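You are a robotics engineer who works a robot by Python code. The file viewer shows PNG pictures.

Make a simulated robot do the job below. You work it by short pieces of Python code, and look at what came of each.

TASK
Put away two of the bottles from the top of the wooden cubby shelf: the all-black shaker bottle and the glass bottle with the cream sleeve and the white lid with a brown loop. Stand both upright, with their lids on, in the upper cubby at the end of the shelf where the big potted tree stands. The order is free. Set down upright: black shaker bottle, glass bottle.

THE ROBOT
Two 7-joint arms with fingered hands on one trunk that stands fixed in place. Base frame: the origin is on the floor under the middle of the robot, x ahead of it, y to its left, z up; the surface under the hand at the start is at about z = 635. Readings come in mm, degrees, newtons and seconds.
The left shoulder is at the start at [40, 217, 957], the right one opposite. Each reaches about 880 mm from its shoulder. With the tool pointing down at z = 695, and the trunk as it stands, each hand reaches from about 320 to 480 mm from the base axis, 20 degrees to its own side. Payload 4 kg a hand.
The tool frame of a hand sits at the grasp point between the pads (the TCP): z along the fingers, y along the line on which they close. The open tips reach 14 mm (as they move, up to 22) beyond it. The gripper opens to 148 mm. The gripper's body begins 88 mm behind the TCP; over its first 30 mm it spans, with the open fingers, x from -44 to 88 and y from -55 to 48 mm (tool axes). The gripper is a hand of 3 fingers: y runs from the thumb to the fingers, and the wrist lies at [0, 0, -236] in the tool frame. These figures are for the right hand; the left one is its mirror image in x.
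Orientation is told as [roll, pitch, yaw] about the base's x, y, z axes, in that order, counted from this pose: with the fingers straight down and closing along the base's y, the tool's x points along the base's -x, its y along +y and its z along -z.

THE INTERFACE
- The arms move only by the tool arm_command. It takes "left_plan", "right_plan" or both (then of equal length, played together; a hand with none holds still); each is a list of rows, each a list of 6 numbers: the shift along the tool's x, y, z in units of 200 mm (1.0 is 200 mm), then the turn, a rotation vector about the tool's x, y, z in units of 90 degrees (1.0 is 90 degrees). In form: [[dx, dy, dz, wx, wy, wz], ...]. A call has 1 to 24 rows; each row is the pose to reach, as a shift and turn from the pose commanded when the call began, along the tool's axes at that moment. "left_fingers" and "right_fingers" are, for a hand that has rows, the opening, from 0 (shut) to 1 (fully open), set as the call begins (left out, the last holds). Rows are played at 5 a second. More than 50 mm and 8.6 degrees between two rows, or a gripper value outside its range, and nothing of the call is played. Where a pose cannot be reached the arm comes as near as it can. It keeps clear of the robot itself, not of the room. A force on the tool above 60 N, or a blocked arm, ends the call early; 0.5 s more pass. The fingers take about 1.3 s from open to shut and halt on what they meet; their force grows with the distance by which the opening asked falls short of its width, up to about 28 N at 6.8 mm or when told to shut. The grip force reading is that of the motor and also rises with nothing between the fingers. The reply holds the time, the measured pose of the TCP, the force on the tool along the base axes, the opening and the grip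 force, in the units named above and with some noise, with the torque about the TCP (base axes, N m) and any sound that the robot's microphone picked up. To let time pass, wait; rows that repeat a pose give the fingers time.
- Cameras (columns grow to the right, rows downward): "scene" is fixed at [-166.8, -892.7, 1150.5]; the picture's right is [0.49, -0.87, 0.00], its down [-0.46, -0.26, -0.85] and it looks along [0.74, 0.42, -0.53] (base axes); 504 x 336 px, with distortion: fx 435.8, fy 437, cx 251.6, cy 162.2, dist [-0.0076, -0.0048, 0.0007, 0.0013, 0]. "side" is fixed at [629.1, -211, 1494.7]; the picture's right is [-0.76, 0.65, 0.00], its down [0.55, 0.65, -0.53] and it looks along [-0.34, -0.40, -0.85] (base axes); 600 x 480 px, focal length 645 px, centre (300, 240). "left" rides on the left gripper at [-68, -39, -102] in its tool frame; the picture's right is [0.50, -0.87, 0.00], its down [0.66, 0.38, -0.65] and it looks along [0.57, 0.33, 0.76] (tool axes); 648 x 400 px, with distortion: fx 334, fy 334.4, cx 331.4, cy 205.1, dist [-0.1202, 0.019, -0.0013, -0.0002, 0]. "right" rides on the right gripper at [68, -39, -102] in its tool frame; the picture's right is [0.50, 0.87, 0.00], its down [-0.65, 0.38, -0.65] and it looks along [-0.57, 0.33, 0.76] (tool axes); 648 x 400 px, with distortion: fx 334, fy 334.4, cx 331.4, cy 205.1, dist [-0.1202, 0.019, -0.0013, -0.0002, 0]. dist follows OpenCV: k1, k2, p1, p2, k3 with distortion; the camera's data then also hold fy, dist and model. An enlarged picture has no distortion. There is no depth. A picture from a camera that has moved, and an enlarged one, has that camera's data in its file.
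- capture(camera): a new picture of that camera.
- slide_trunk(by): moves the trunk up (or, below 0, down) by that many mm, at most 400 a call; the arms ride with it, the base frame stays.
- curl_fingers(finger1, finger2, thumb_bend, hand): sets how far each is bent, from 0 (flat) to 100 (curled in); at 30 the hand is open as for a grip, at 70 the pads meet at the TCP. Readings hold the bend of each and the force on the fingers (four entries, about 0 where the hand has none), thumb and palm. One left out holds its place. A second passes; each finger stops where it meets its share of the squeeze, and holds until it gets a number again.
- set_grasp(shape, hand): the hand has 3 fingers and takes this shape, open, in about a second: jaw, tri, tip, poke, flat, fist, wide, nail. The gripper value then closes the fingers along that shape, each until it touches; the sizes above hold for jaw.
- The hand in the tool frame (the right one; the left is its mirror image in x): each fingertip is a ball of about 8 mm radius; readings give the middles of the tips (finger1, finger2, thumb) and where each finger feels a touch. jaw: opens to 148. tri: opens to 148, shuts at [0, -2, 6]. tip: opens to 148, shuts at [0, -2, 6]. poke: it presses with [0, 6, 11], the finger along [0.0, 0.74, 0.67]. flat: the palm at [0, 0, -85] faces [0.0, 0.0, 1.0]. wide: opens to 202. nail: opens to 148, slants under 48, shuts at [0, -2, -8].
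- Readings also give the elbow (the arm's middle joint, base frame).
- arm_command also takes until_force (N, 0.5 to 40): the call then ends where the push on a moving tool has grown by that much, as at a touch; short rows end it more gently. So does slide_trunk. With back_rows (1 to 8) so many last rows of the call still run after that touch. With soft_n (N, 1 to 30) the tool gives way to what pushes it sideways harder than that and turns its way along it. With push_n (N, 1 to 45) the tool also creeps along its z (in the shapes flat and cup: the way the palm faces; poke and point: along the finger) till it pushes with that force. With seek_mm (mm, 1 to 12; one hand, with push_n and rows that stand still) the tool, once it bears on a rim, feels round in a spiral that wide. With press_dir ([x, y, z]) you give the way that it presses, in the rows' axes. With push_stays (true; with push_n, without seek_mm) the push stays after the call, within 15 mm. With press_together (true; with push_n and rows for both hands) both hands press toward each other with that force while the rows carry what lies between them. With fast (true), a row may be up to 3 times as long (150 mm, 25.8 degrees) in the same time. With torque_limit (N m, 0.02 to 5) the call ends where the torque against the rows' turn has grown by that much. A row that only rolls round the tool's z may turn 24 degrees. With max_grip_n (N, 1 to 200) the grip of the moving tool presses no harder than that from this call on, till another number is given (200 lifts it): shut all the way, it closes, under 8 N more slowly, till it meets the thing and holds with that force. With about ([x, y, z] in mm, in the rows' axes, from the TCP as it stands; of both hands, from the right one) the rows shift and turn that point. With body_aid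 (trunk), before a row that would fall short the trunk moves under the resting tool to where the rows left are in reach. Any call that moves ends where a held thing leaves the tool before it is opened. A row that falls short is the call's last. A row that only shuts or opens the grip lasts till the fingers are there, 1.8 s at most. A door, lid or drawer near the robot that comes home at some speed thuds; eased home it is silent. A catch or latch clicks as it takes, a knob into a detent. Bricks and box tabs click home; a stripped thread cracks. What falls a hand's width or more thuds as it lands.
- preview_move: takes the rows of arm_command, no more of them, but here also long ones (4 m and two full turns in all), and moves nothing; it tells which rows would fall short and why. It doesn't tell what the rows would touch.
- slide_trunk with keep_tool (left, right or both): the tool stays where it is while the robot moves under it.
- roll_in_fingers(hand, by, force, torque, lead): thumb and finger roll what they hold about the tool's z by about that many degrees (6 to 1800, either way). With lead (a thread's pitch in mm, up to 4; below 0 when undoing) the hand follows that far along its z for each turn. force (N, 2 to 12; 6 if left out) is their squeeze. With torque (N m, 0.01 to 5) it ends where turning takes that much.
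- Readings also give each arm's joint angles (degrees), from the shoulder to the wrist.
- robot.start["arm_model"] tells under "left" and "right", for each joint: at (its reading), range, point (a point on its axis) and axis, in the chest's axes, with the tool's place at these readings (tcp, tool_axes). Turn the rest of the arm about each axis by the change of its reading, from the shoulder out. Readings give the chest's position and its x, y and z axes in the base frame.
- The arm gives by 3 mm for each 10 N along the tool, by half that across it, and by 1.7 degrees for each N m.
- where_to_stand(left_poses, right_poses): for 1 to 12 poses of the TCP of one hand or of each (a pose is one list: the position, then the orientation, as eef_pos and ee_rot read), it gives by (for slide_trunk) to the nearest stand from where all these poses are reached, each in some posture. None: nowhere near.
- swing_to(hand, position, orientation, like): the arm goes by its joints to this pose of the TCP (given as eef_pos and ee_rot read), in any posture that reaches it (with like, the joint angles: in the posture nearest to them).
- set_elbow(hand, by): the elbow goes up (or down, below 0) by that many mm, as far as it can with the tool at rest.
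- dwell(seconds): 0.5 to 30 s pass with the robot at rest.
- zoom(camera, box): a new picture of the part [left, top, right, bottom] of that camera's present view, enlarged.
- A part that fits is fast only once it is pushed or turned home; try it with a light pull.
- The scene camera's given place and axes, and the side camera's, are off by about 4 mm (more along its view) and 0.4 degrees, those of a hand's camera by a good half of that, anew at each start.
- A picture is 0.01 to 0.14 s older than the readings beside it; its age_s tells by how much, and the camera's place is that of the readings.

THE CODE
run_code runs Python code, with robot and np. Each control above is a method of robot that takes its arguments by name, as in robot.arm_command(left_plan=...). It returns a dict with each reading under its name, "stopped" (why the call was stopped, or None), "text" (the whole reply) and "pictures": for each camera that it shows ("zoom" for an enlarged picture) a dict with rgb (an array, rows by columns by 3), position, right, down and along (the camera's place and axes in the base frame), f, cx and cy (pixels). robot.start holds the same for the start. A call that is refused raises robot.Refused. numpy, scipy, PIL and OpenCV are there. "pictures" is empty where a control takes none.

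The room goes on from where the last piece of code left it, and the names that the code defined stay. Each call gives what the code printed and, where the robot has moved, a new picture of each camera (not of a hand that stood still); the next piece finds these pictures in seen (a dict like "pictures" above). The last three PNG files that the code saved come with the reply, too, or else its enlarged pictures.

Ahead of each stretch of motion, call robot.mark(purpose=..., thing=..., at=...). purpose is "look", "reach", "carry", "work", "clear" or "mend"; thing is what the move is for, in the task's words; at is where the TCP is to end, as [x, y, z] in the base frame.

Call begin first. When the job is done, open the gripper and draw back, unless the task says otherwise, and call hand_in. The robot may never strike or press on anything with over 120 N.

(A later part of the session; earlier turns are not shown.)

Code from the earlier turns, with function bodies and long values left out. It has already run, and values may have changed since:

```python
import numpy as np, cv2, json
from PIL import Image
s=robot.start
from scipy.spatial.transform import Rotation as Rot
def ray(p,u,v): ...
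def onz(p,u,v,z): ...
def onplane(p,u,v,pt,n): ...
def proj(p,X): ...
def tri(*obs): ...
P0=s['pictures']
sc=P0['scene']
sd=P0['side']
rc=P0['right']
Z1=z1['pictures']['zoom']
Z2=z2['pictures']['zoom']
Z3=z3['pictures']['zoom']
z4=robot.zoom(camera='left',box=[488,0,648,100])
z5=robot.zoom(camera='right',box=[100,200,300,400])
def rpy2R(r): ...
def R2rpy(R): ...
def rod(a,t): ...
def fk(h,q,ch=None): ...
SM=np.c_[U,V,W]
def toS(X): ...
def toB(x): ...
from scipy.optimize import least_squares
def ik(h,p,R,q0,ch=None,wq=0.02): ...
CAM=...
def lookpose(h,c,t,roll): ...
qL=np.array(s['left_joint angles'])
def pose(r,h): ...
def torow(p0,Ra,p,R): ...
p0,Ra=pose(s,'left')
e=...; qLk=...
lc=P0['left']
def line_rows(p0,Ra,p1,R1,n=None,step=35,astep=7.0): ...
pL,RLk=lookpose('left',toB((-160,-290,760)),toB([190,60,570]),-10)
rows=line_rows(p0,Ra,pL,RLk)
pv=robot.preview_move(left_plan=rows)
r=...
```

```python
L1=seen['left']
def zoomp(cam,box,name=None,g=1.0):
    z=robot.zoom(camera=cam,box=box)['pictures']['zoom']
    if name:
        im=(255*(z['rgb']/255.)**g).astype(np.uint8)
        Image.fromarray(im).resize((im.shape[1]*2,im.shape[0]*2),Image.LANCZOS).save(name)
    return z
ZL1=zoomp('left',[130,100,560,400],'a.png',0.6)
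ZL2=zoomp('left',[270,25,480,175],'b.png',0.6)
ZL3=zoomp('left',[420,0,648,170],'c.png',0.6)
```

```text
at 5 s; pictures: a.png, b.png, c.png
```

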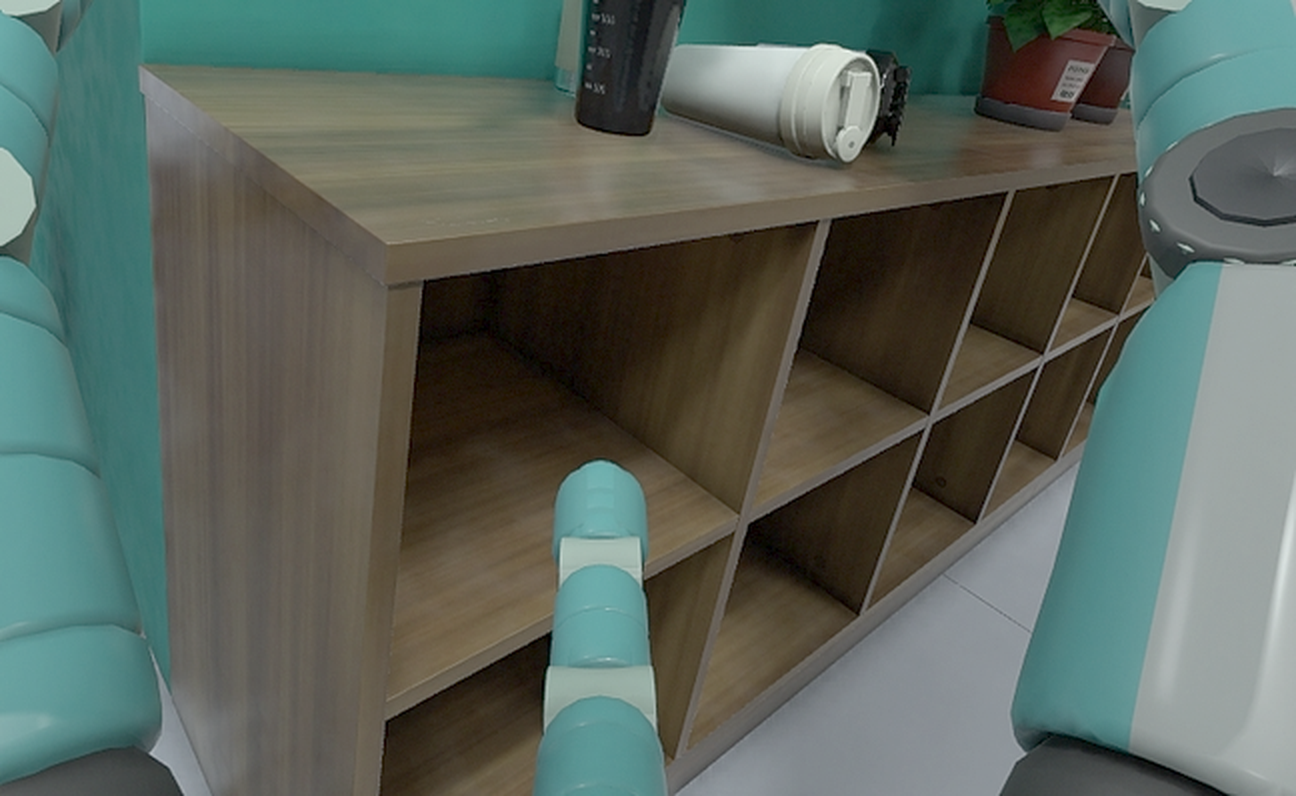

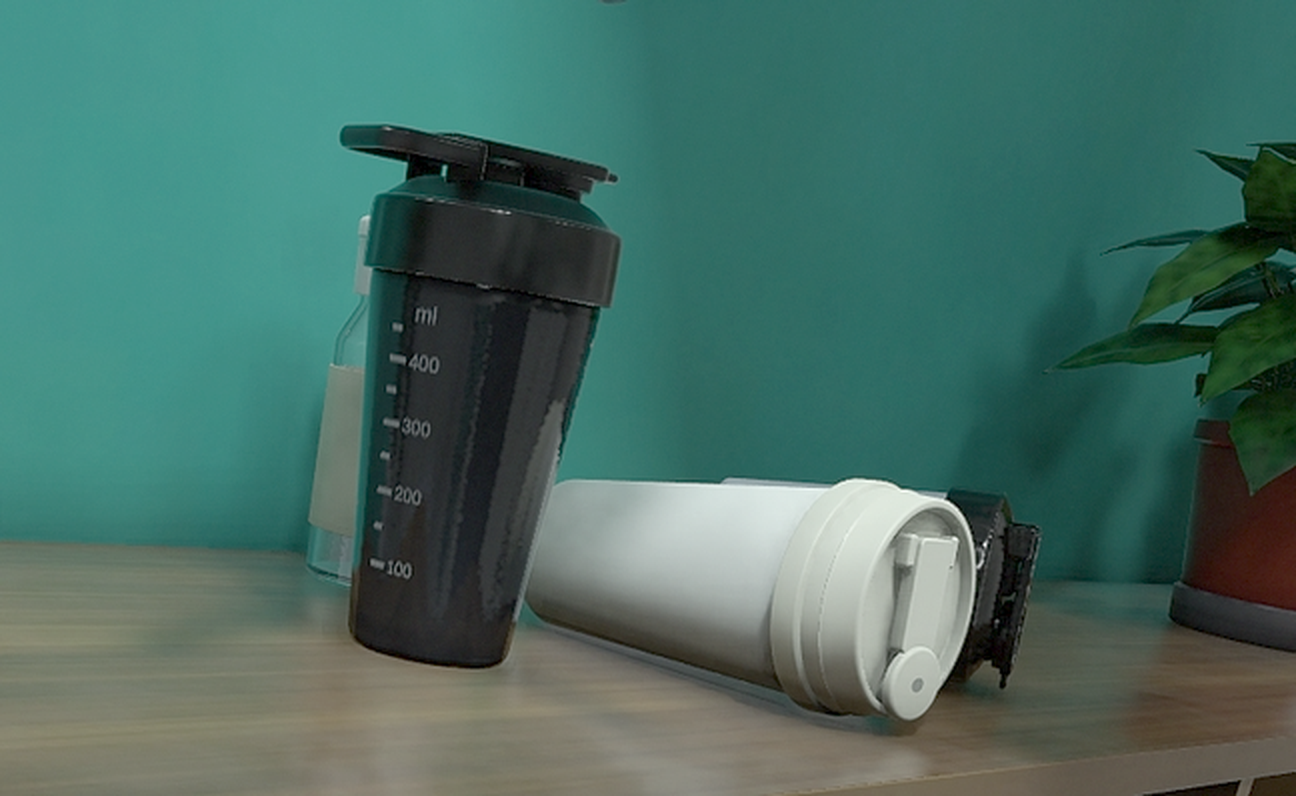

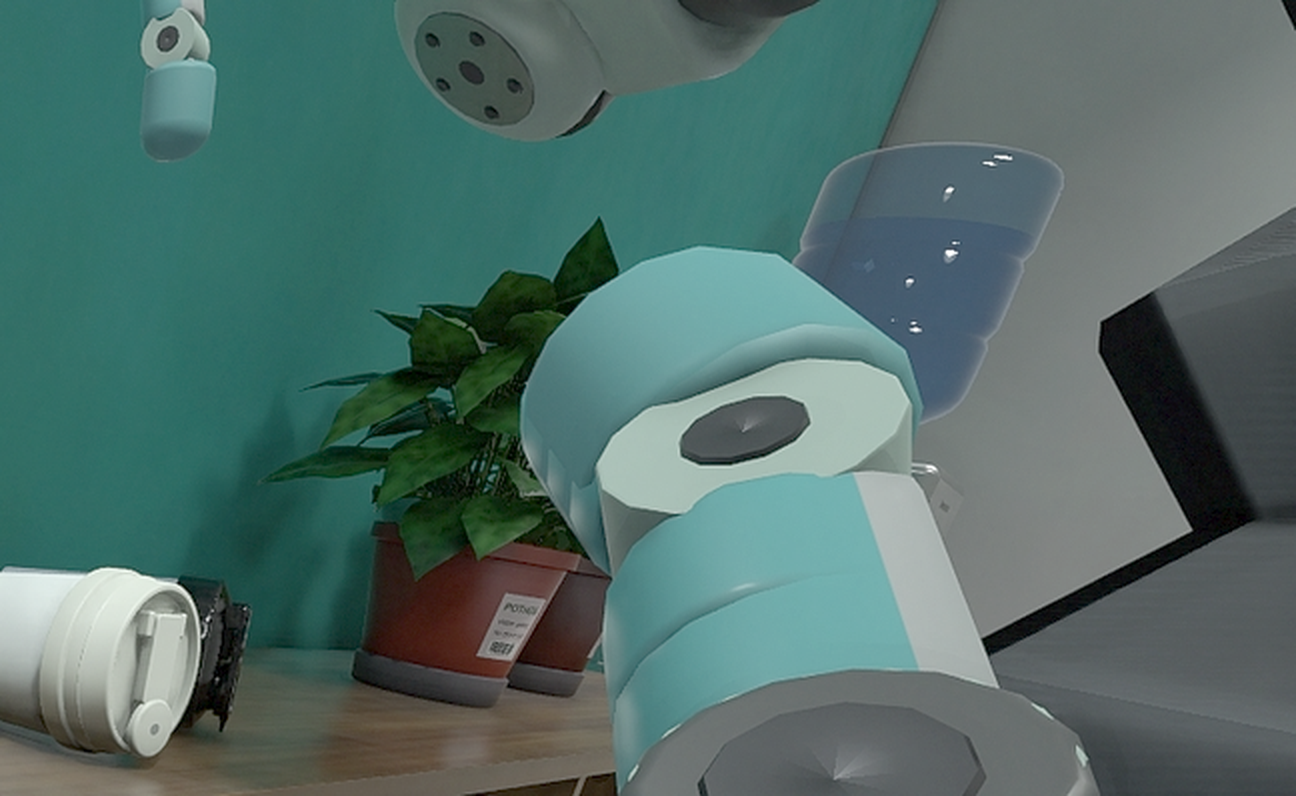

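```python
Z4=z4['pictures']['zoom']
def adj(p,d):
    q=dict(p);R=Rot.from_rotvec(np.radians(d[3:6])).as_matrix()
    q['position']=np.array(p['position'])+d[:3]
    B=np.c_[p['right'],p['down'],p['along']]; B=R@B
    q['right'],q['down'],q['along']=B.T
    return q
def adjc(p,d): # offsets in the camera's own axes
    B=np.c_[p['right'],p['down'],p['along']]
    return adj(p,np.r_[B@d[:3],B@d[3:]])
h2=lambda u,v:(u/2-.25,v/2-.25)
names=['cx','cy','yaw','H','D','tt','u0','u1','zf','pitch','vb']
x0=np.array([441,-299,0,633,380,22,20,330,330,320,370.])
def spt(x,u,v,z):
    Rz=rod([0,0,1],np.radians(x[2]));return np.array([x[0],x[1],0])+Rz@(SM@np.array([u,v,z]))
free0={'lid':[389,-776,790],'spout':[328,-656,815]}
def resid(xx,verbose=False):
    x=xx[:11];d=xx[11:35].reshape(4,6);F=xx[35:].reshape(-1,3)
    cams={'sc':0,'sd':1,'l':2,'r':3}
    cx,cy,yaw,H,D,tt,u0,u1,zf,pit,vb=x
    obs=[('l',ZL1,h2(387,245),spt(x,0,0,H)),('l',ZL1,h2(141,67),spt(x,0,D,H)),('l',ZL1,h2(387,286),spt(x,0,0,H-tt)),
     ('l',ZL1,h2(423,281),spt(x,u0,0,H-tt)),('l',ZL1,h2(819,221),spt(x,u1,0,H-tt)),('l',ZL1,h2(740,513),spt(x,u1,0,zf)),('l',ZL1,h2(388,701),spt(x,u0,0,zf)),
     ('l',ZL1,h2(487,331),spt(x,u1,vb,zf)),('l',ZL1,h2(1008,191),spt(x,u1+pit,0,H-tt)),('l',ZL1,h2(929,415),spt(x,u1+pit,0,zf)),
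     ('l',ZL1,h2(1114,176),spt(x,u1+2*pit,0,H-tt)),('l',ZL1,h2(1042,353),spt(x,u1+2*pit,0,zf)),
     ('l',Z4,(212,53),spt(x,0,0,H)),
     ('sc',sc,(152,167),spt(x,0,0,H)),('sc',Z1,(234,64),spt(x,0,D,H)),
     ('sd',Z3,(546,466),spt(x,0,0,H)),('sd',Z3,(111,432),spt(x,0,D,H)),
     ('r',rc,h2(831,378),spt(x,0,0,H)),('r',z5['pictures']['zoom'],(264,73),spt(x,0,D,H)),
     ('sc',Z1,(331,124),F[0]),('sd',Z2,(190,103),F[0]),
     ('sc',Z1,(166,92),F[1]),('sd',Z2,(406,150),F[1]),('l',ZL2,h2(616,177),F[1])]
    out=[]
    for c,p,uv,X in obs:
        pp=adjc(p,d[cams[c]]);e=(proj(pp,X)[0]-uv)
        w=1.0 if X is not F[1] else .5
        out+=list(e/max(1,p['f']/700))
        if verbose: print(c,uv,e)
    # edge points
    for c,p,uv,v in [('sd',sd,h2(740,440),0),('sc',sc,h2(352,670),0),('r',rc,h2(778,0),0)]:
        pp=adjc(p,d[cams[c]]);X=onz(pp,*uv,H);e=(X-spt(x,0,v,H))@(spt(x,0,1,0)-spt(x,0,0,0));out.append(e/1.5)
        if verbose: print('edge',c,e)
    # right fingertips
    pr,Rr=pose(s,'right');T=pr+np.array(s['right_fingertips'])@Rr.T
    for c,p,uv,X in [('sd',sd,h2(624,598),T[1]),('sd',sd,h2(812,453),T[0]),('sc',sc,h2(453,233),T[1])]:
        e=proj(adjc(p,d[cams[c]]),X)[0]-uv;out+=list(e/2)
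        if verbose: print('tip',c,e)
    sg=np.array([[3,3,5,.3,.3,.3]]*2+[[2,2,3,.25,.25,.25]]*2)
    out+=list((d/sg).ravel())
    out.append((H-635)/5)
    return np.array(out)
xx0=np.r_[x0,np.zeros(24),np.ravel(list(free0.values()))]
sol=least_squares(resid,xx0);resid(sol.x,True)
print(dict(zip(names,sol.x[:11].round(1))));print(sol.x[11:35].reshape(4,6));print(sol.x[35:].reshape(-1,3))
print('sd',np.sqrt(np.diag(np.linalg.inv(sol.jac.T@sol.jac)))[:11])
```

```text
l (193.25, 122.25) [0.7  0.14]
l (70.25, 33.25) [-0.21  0.38]
l (193.25, 142.75) [-0.56  0.05]
l (211.25, 140.25) [-0.81 -0.15]
l (409.25, 110.25) [-0.75 -0.26]
l (369.75, 256.25) [0.59 0.97]
l (193.75, 350.25) [ 0.29 -1.27]
l (243.25, 165.25) [ 0.66 -0.9 ]
l (503.75, 95.25) [-0.55  0.34]
l (464.25, 207.25) [0.47 0.85]
l (556.75, 87.75) [ 0.42 -0.37]
l (520.75, 176.25) [1.09 2.11]
l (212, 53) [0.16 1.69]
sc (152, 167) [ 2.53 -0.92]
sc (234, 64) [1.05 1.72]
sd (546, 466) [0.54 0.96]
sd (111, 432) [-0.19 -0.  ]
r (415.25, 188.75) [-0.29  0.4 ]
r (264, 73) [0.59 0.44]
sc (331, 124) [-0.36  0.16]
sd (190, 103) [-0.94 -0.53]
sc (166, 92) [0.74 3.31]
sd (406, 150) [3.61 1.92]
l (307.75, 88.25) [-1.23 -3.12]
edge sd 0.48014464194776274
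edge sc -5.396143326759511
edge r 0.15492897675580763
tip sd [-1.1  -3.87]
tip sd [-4.39 -1.25]
tip sc [-32.85 -24.86]
{'cx': np.float64(441.6), 'cy': np.float64(-291.3), 'yaw': np.float64(-0.0), 'H': np.float64(639.2), 'D': np.float64(376.8), 'tt': np.float64(18.2), 'u0': np.float64(16.6), 'u1': np.float64(317.8), 'zf': np.float64(376.3), 'pitch': np.float64(312.0), 'vb': np.float64(356.9)}
[[-1.85 -0.02 -9.84  0.67 -0.34 -0.56]
 [ 1.8  -0.51 -0.32 -0.26  0.47  0.03]
 [-3.73  0.57  3.95  0.39 -0.04  0.55]
 [ 2.31  3.38  3.34 -0.41  0.39 -0.15]]
[[ 388.11 -767.19  796.05]
 [ 327.08 -646.99  818.71]]
sd [1.26 1.2  0.15 1.04 1.62 0.99 0.96 3.07 2.85 3.95 4.18]
at 5 s; pictures: none, as the robot has not moved
```

```python
pr,Rr=pose(r,'right');T=pr+np.array(r['right_fingertips'])@Rr.T
print(proj(sc,T),proj(sd,T),proj(L1,T))
ZS4=zoomp('side',[270,160,450,320],'a.png',0.7)
ZC4=zoomp('scene',[130,40,330,190],'b.png',0.7)
ZL4=zoomp('left',[340,0,470,60],'c.png',0.7)
print(2*proj(ZS4,T),2*proj(ZC4,T),2*proj(ZL4,T))
```

```text
[[132.42 115.99]
 [188.21  85.4 ]
 [226.31 115.63]] [[408.17 227.51]
 [317.3  297.45]
 [293.92 194.45]] [[432.21  11.45]
 [320.88  -8.42]
 [371.42  18.22]]
[[889.01 405.08]
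 [343.81 824.71]
 [203.52 206.73]] [[ 71.61 336.17]
 [319.18 201.18]
 [488.2  334.94]] [[ 904.32  211.61]
 [-184.35   23.08]
 [ 304.57  301.04]]
at 5 s; pictures: a.png, b.png, c.png
```

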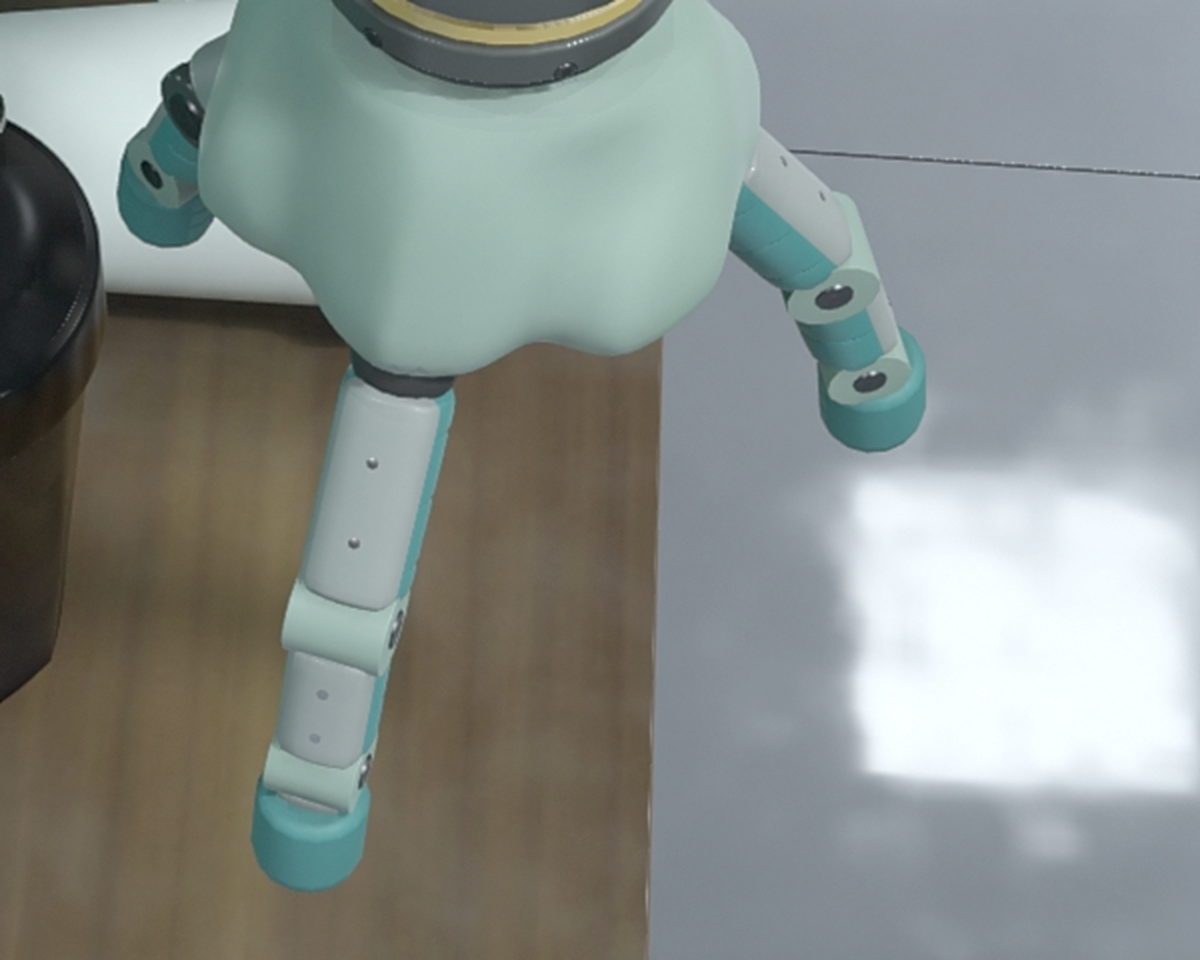

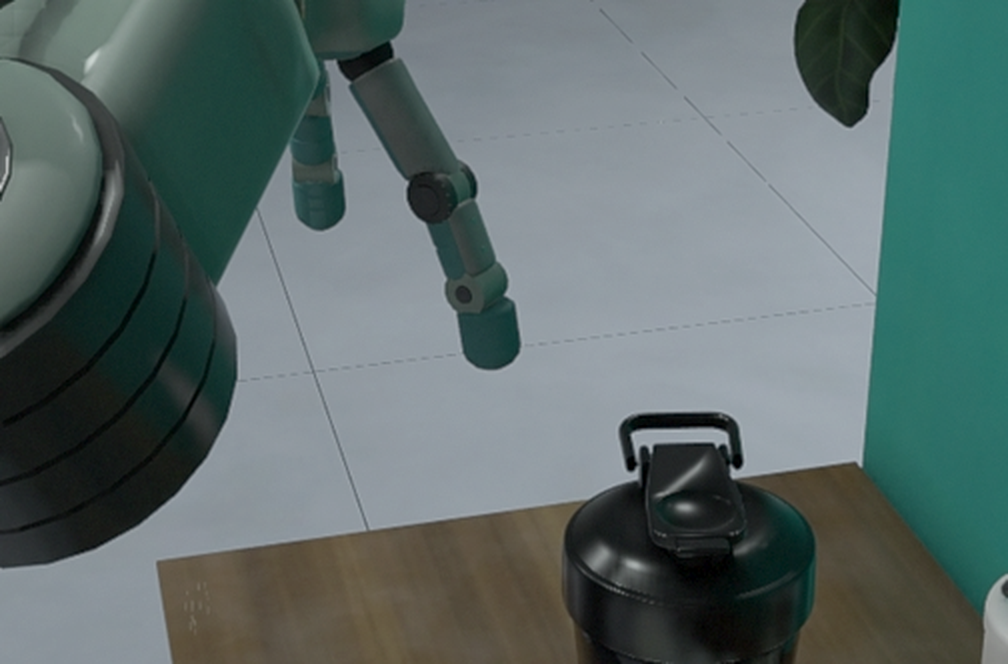

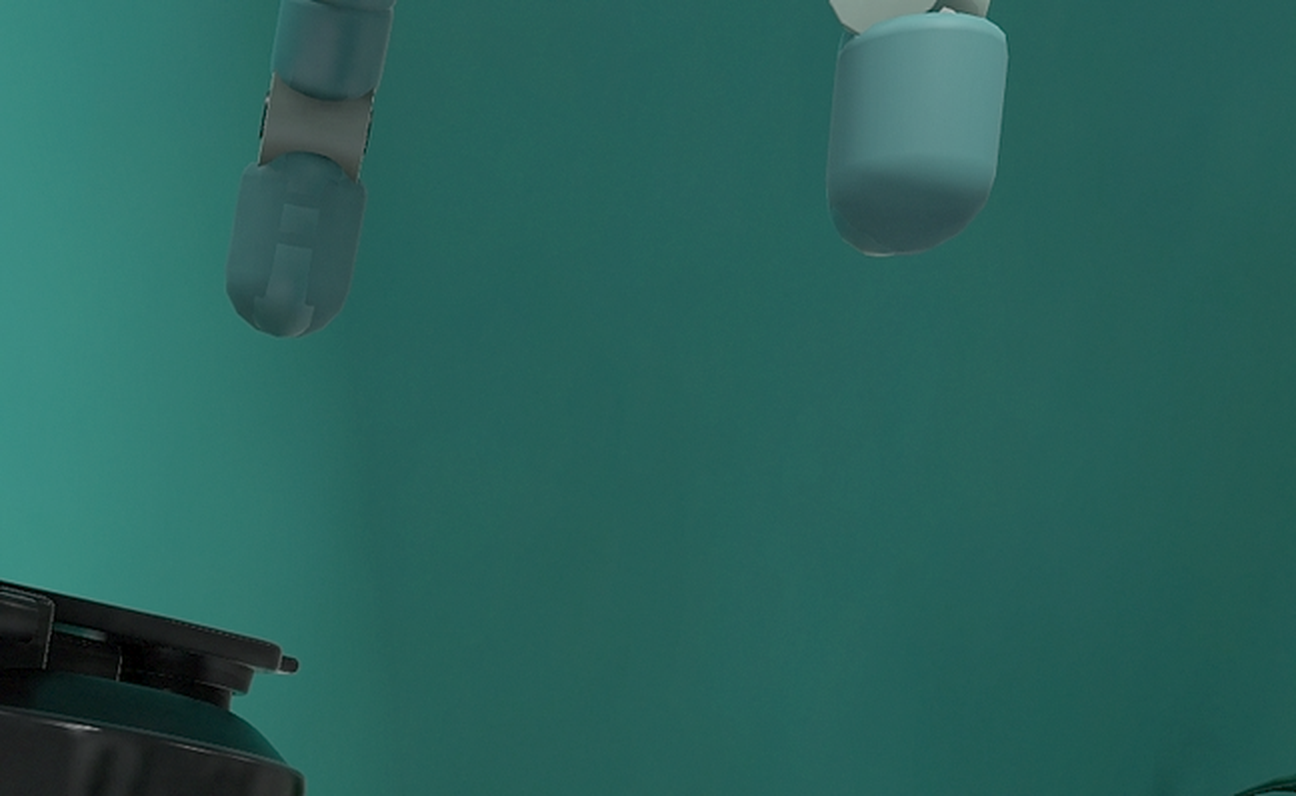

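```python
cams={'sc':0,'sd':1,'l':2,'r':3}
Z5=z5['pictures']['zoom']
def resid(xx,verbose=False):
    x=xx[:11];d=xx[11:35].reshape(4,6);F=xx[35:].reshape(-1,3)
    cx,cy,yaw,H,D,tt,u0,u1,zf,pit,vb=x
    obs=[('l',ZL1,h2(387,245),spt(x,0,0,H),1),('l',ZL1,h2(141,67),spt(x,0,D,H),1),('l',ZL1,h2(387,286),spt(x,0,0,H-tt),1),
     ('l',ZL1,h2(423,281),spt(x,u0,0,H-tt),1),('l',ZL1,h2(819,221),spt(x,u1,0,H-tt),1),('l',ZL1,h2(740,513),spt(x,u1,0,zf),1),('l',ZL1,h2(388,701),spt(x,u0,0,zf),1),
     ('l',ZL1,h2(487,331),spt(x,u1,vb,zf),2),('l',ZL1,h2(1008,191),spt(x,u1+pit,0,H-tt),1),('l',ZL1,h2(929,415),spt(x,u1+pit,0,zf),1),
     ('l',ZL1,h2(1114,176),spt(x,u1+2*pit,0,H-tt),1),('l',ZL1,h2(1042,353),spt(x,u1+2*pit,0,zf),1),
     ('l',Z4,(212,53),spt(x,0,0,H),4),
     ('sc',ZC4,h2(157,561),spt(x,0,0,H),1),('sc',ZC4,h2(857,462),spt(x,0,D,H),1),
     ('sd',Z3,(546,466),spt(x,0,0,H),1),('sd',Z3,(111,432),spt(x,0,D,H),1),
     ('r',rc,h2(831,378),spt(x,0,0,H),.7),('r',Z5,(264,73),spt(x,0,D,H),2),
     ('sc',Z1,(331,124),F[0],1.5),('sd',Z2,(190,103),F[0],2),
     ('sd',ZS4,h2(873,400),T[0],4),('sd',ZS4,h2(310,835),T[1],4),('sd',ZS4,h2(168,197),T[2],4),
     ('sc',ZC4,h2(319,205),T[1],2),('sc',ZC4,h2(492,341),T[2],2),('l',ZL4,h2(905,185),T[0],8),('l',ZL4,h2(288,280),T[2],8)]
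    out=[]
    for c,p,uv,X,sg in obs:
        e=(proj(adjc(p,d[cams[c]]),X)[0]-uv);out+=list(e/sg)
        if verbose: print(c,uv,e)
    for c,p,uv,v in [('sd',ZS4,h2(662,340),0),('sc',sc,h2(352,670),0),('r',rc,h2(778,0),0)]:
        pp=adjc(p,d[cams[c]]);X=onz(pp,*uv,H);e=(X-spt(x,0,v,H))@(spt(x,0,1,0)-spt(x,0,0,0));out.append(e/1.5)
        if verbose: print('edge',c,e)
    sg=np.array([[3,3,5,.3,.3,.3]]*2+[[2,2,3,.25,.25,.25]]*2)
    out+=list((d/sg).ravel());out.append((H-635)/5)
    return np.array(out)
xx0=np.r_[x0,np.zeros(24),[389,-776,790]]
sol=least_squares(resid,xx0);resid(sol.x,True)
print(dict(zip(names,sol.x[:11].round(1).tolist())));DC=sol.x[11:35].reshape(4,6);print(DC);print(sol.x[35:].reshape(-1,3))
print('sd',np.sqrt(np.diag(np.linalg.inv(sol.jac.T@sol.jac)))[:11])
```

```text
l (193.25, 122.25) [0.92 0.54]
l (70.25, 33.25) [ 0.04 -0.71]
l (193.25, 142.75) [-0.47  0.46]
l (211.25, 140.25) [0.06 0.1 ]
l (409.25, 110.25) [ 0.07 -0.42]
l (369.75, 256.25) [-0.12  0.59]
l (193.75, 350.25) [-0.47 -0.8 ]
l (243.25, 165.25) [ 1.03 -1.39]
l (503.75, 95.25) [0.   0.02]
l (464.25, 207.25) [-0.12 -0.04]
l (556.75, 87.75) [ 0.38 -0.71]
l (520.75, 176.25) [0.21 1.11]
l (212, 53) [-0.54 -1.77]
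sc (78.25, 280.25) [-0.61 -0.53]
sc (428.25, 230.75) [0.31 0.18]
sd (546, 466) [0.64 0.37]
sd (111, 432) [-0.02 -0.49]
r (415.25, 188.75) [-0.11 -0.18]
r (264, 73) [1.6  0.48]
sc (331, 124) [ 0.2  -0.09]
sd (190, 103) [0.23 0.13]
sd (436.25, 199.75) [-5.91  1.73]
sd (154.75, 417.25) [ 0.81 -4.24]
sd (83.75, 98.25) [1.57 3.13]
sc (159.25, 102.25) [0.41 1.12]
sc (245.75, 170.25) [-1.9  0.4]
l (452.25, 92.25) [-7.13  4.28]
l (143.75, 139.75) [-0.12  3.89]
edge sd -0.19383192276889472
edge sc -2.0691839770640716
edge r -0.6090635426680002
{'cx': 438.2, 'cy': -297.5, 'yaw': 0.0, 'H': 634.2, 'D': 377.1, 'tt': 18.8, 'u0': 17.9, 'u1': 330.8, 'zf': 361.3, 'pitch': 326.9, 'vb': 364.4}
[[ 0.97 -0.36  1.76  0.18 -0.06 -0.19]
 [ 1.6  -0.36  6.04 -0.05  0.36 -0.01]
 [-0.31  0.7   2.39 -0.01  0.26  0.21]
 [ 0.2  -0.42  3.09  0.04  0.16 -0.16]]
[[ 385.57 -772.32  792.22]]
sd [0.94 0.99 0.14 1.02 1.4  1.01 0.99 2.96 2.78 3.97 6.87]
at 5 s; pictures: none, as the robot has not moved
```

```python
C=np.array([438.2,-297.5,0]);HT=634.5
def A(c,p): return adjc(p,DC[cams[c]])
ZC5=zoomp('scene',[215,120,415,290],'a.png',0.55)
ZS5=zoomp('side',[125,115,305,295],'b.png',0.55)
ZC6=zoomp('scene',[170,200,400,336],'c.png',0.7)
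```

```text
at 5 s; pictures: a.png, b.png, c.png
```

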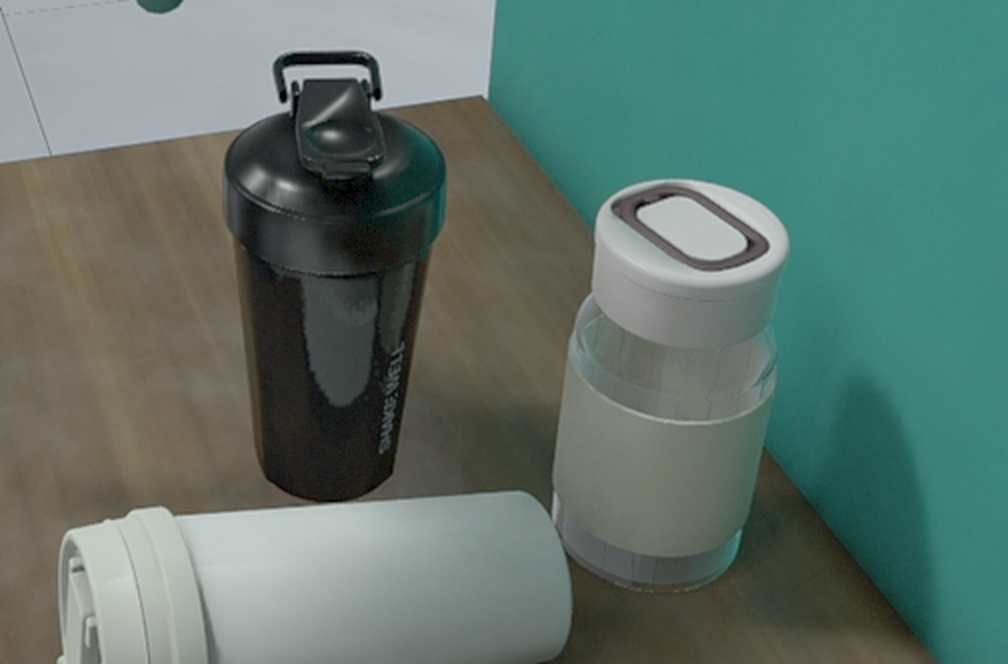

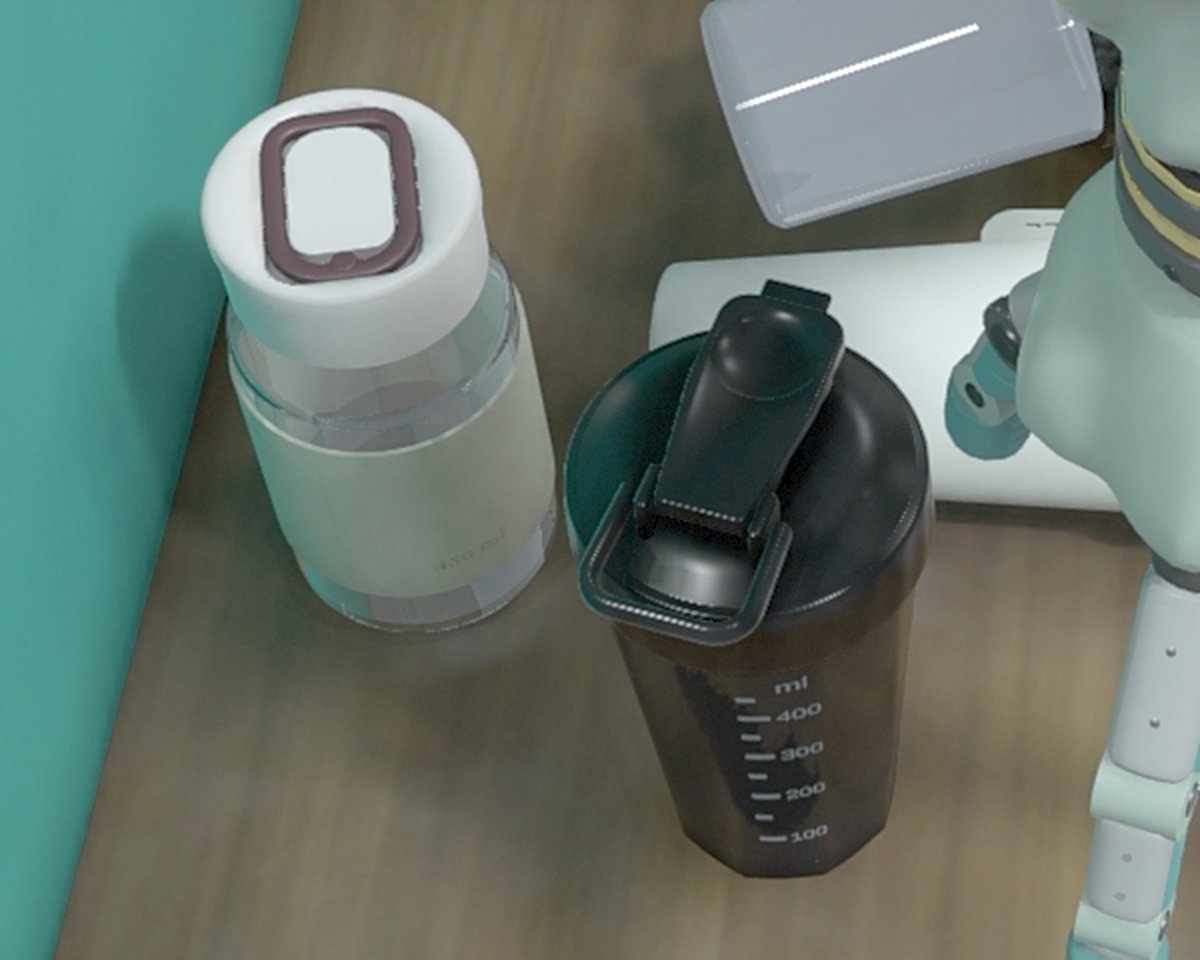

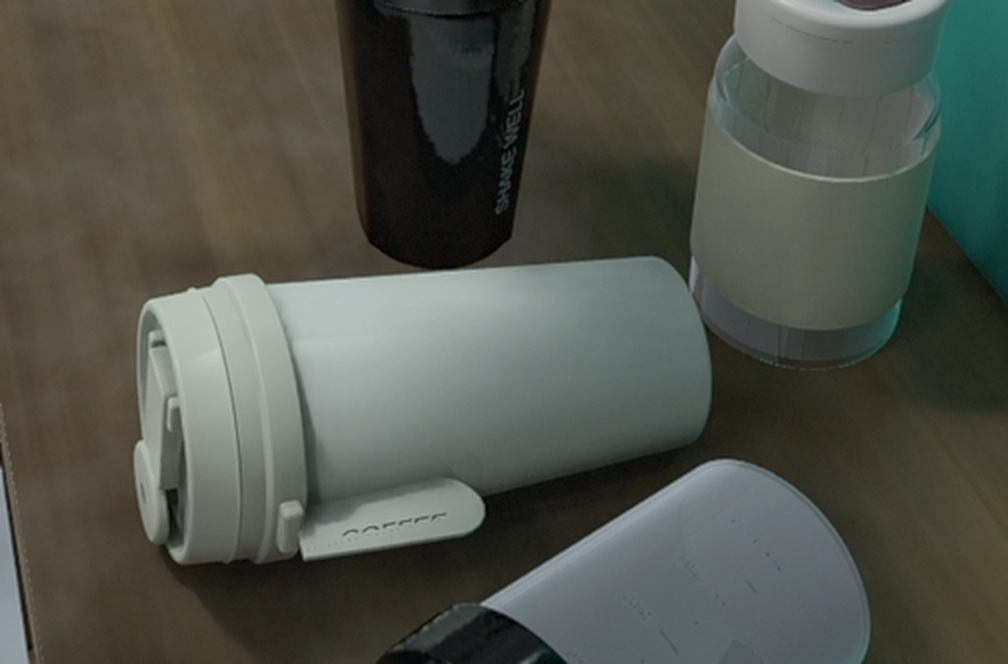

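```python
aC5,aS5,aL2,aC6=A('sc',ZC5),A('sd',ZS5),A('l',ZL2),A('sc',ZC6)
th=np.linspace(0,2*np.pi,721)
def circ(u,v,z,r): return toB(np.c_[u+r*np.cos(th),v+r*np.sin(th),z+0*th])
def cdist(p,uv,u,v,z,r):
    q=proj(p,circ(u,v,z,r));uv=np.array(h2(*uv));d=np.linalg.norm(q-uv,axis=1);i=d.argmin()
    t=q[min(i+1,720)]-q[max(i-1,0)];t/=np.linalg.norm(t);return t[0]*(uv-q[i])[1]-t[1]*(uv-q[i])[0]
def sil(p,uv,u,v):
    o,d=ray(p,*h2(*uv));o=toS(o);d=d@SM
    t=((np.array([u,v])-o[:2])@d[:2])/(d[:2]@d[:2]);X=o+t*d
    return round(float(np.linalg.norm(X[:2]-[u,v])),1),round(float(X[2]-HT),1)
# glass
def fg(x):
    u,v,zs,rs,zb,rb,zl,rl=x;o=[]
    for uv in [(575,368),(620,405),(690,423),(745,413),(772,392)]:o.append(cdist(aC5,uv,u,v,zs,rs))
    for uv in [(245,400),(290,440),(365,454),(450,432),(505,380)]:o.append(cdist(aS5,uv,u,v,zs,rs))
    for uv in [(562,502),(610,542),(675,556),(725,540)]:o.append(cdist(aC5,uv,u,v,zb,rs))
    for uv in [(320,575),(400,596),(480,578),(535,530)]:o.append(cdist(aS5,uv,u,v,zb,rs))
    for uv in [(575,557),(620,584),(670,591),(720,575)]:o.append(cdist(aC5,uv,u,v,HT+1,rb))
    for uv in [(330,603),(410,630),(490,613),(535,572)]:o.append(cdist(aS5,uv,u,v,HT+1,rb))
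    for uv in [(600,297),(640,332),(700,347),(750,335)]:o.append(cdist(aC5,uv,u,v,zl,rl))
    for uv in [(250,332),(300,362),(360,368),(430,345),(478,295)]:o.append(cdist(aS5,uv,u,v,zl,rl))
    return o
g=least_squares(fg,[372,298,735,40,655,38,760,35],diff_step=1e-4);print('glass',g.x,g.x[[2,4,6]]-HT,np.std(g.fun))
gu,gv=g.x[:2]
print([sil(aL2,uv,gu,gv) for uv in [(330,367),(309,520),(307,565),(337,340),(355,290),(360,222)]])
def fb(x):
    u,v,zl,rl,zt,rb=x;o=[]
    for uv in [(235,238),(280,266),(335,276),(390,265),(430,240)]:o.append(cdist(aC5,uv,u,v,zl,rl))
    for uv in [(365,264),(400,274),(480,287),(560,299),(611,305)]:o.append(cdist(aL2,uv,u,v,zl,rl))
    for uv in [(565,480),(590,400),(660,347),(880,372),(928,460)]:o.append(cdist(aS5,uv,u,v,zt,rl-.5))
    for uv in [(225,170),(250,126),(420,130),(446,175)]:o.append(cdist(aC5,uv,u,v,zt,rl-.5))
    for uv in [(272,480),(330,500),(380,487)]:o.append(cdist(aC5,uv,u,v,HT+1,rb))
    for uv in [(700,848),(790,877),(865,848)]:o.append(cdist(aS5,uv,u,v,HT+1,rb))
    for uv in [(360,646),(430,664),(498,665)]:o.append(cdist(aL2,uv,u,v,HT+1,rb))
    return o
b=least_squares(fb,[275,180,765,46,790,30],diff_step=1e-4);print('black',b.x,b.x[[2,4]]-HT,np.std(b.fun))
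bu,bv=b.x[:2]
print([sil(aL2,uv,bu,bv) for uv in [(349,625),(511,640),(361,450),(560,465),(372,275),(600,312),(365,262),(613,300),(374,198),(621,238),(342,135),(616,177),(440,133)]])
print([sil(aC5,uv,bu,bv) for uv in [(256,445),(396,460),(244,340),(417,340),(236,250),(432,255)]])
# lying white cup
for uv in [(660,270),(650,340),(940,500),(1110,510),(980,242)]: print('white',toS(onz(aS5,*h2(*uv),HT+38)))
for uv in [(650,257),(700,440),(145,300),(180,560)]: print('white sc',toS(onz(aC6,*h2(*uv),HT+38)))
print([sil(aL2,uv,395,v) for uv,v in [((860,479),70),((570,480),230)]])
```

```text
glass [373.28 299.85 728.92  39.97 659.31  36.8  760.58  34.28] [ 94.42  24.81 126.08] 0.6380690560286612
[(40.2, 93.1), (40.3, 24.9), (38.4, 4.3), (38.7, 104.9), (33.8, 126.9), (35.8, 154.6)]
black [293.11 182.38 769.74  45.71 791.33  30.09] [135.24 156.83] 0.9975199549863498
[(31.6, 5.4), (32.1, 10.2), (36.7, 71.4), (38.4, 78.3), (41.9, 132.6), (42.4, 133.6), (45.1, 136.5), (46.3, 138.3), (45.1, 158.0), (44.9, 159.1), (59.3, 176.1), (39.1, 178.4), (25.2, 182.6)]
[(31.7, 7.9), (31.3, 2.3), (37.0, 67.2), (37.1, 70.5), (40.2, 114.2), (41.0, 115.1)]
white [447.64 236.32 672.5 ]
white [421.16 235.66 672.5 ]
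white [370.5  144.27 672.5 ]
white [370.96  95.12 672.5 ]
white [466.2  141.14 672.5 ]
white sc [373.63 237.46 672.5 ]
white sc [458.36 219.1  672.5 ]
white sc [346.72  56.46 672.5 ]
white sc [460.06  47.02 672.5 ]
[(2.9, 92.2), (9.8, 65.1)]
at 5 s; pictures: none, as the robot has not moved
```

```python
aC4=A('sc',ZC4)
for nm,uv,xo in [('base',(366,60),0),('k1',(428,197),10),('k2',(463,294),9),('tip',(492,341),0)]:
    X=onplane(aC4,*h2(*uv),pr+Rr[:,0]*xo,Rr[:,0]);print(nm,Rr.T@(X-pr))
# finger joints from the hand camera (tool frame)
hc=dict(rc);hc['position']=CAM['right'][0];hc['right'],hc['down'],hc['along']=CAM['right'][1].T
e1=np.array([.866,.5,0]);n1=np.array([.5,-.866,0])
for nm,uv in [('k1',(1163,360)),('k2',(1116,191))]:
    X=onplane(hc,*h2(*uv),n1*10,n1);print(nm,X@e1,X[2])
n2=np.array([1.,0,0])
for nm,uv in [('k1',(150,355)),('k2',(192,187))]:
    X=onplane(hc,*h2(*uv),n2*10,n2);print('th',nm,X)
# wall
aS=A('sd',sd)
print('wall foot',toS(onz(aC5,*h2(490,100),HT)),toS(onz(A('sc',ZC4),*h2(864,466),HT)))
ZS7=zoomp('side',[280,0,600,240],'a.png',0.8)
ZC7=zoomp('scene',[0,0,260,175],'b.png',0.6)
```

```text
base [  0.   -37.81 -85.01]
k1 [ 10.   -66.87 -46.83]
k2 [  9.   -78.56 -14.59]
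tip [  0.   -83.73   5.21]
k1 64.61796506364477 -51.010452297558174
k2 75.4287989602852 -20.629104200079937
th k1 [ 10.   -65.69 -50.87]
th k2 [ 10.   -77.23 -21.22]
wall foot [  6.42 378.44 634.5 ] [  4.84 378.66 634.5 ]
at 5 s; pictures: a.png, b.png
```

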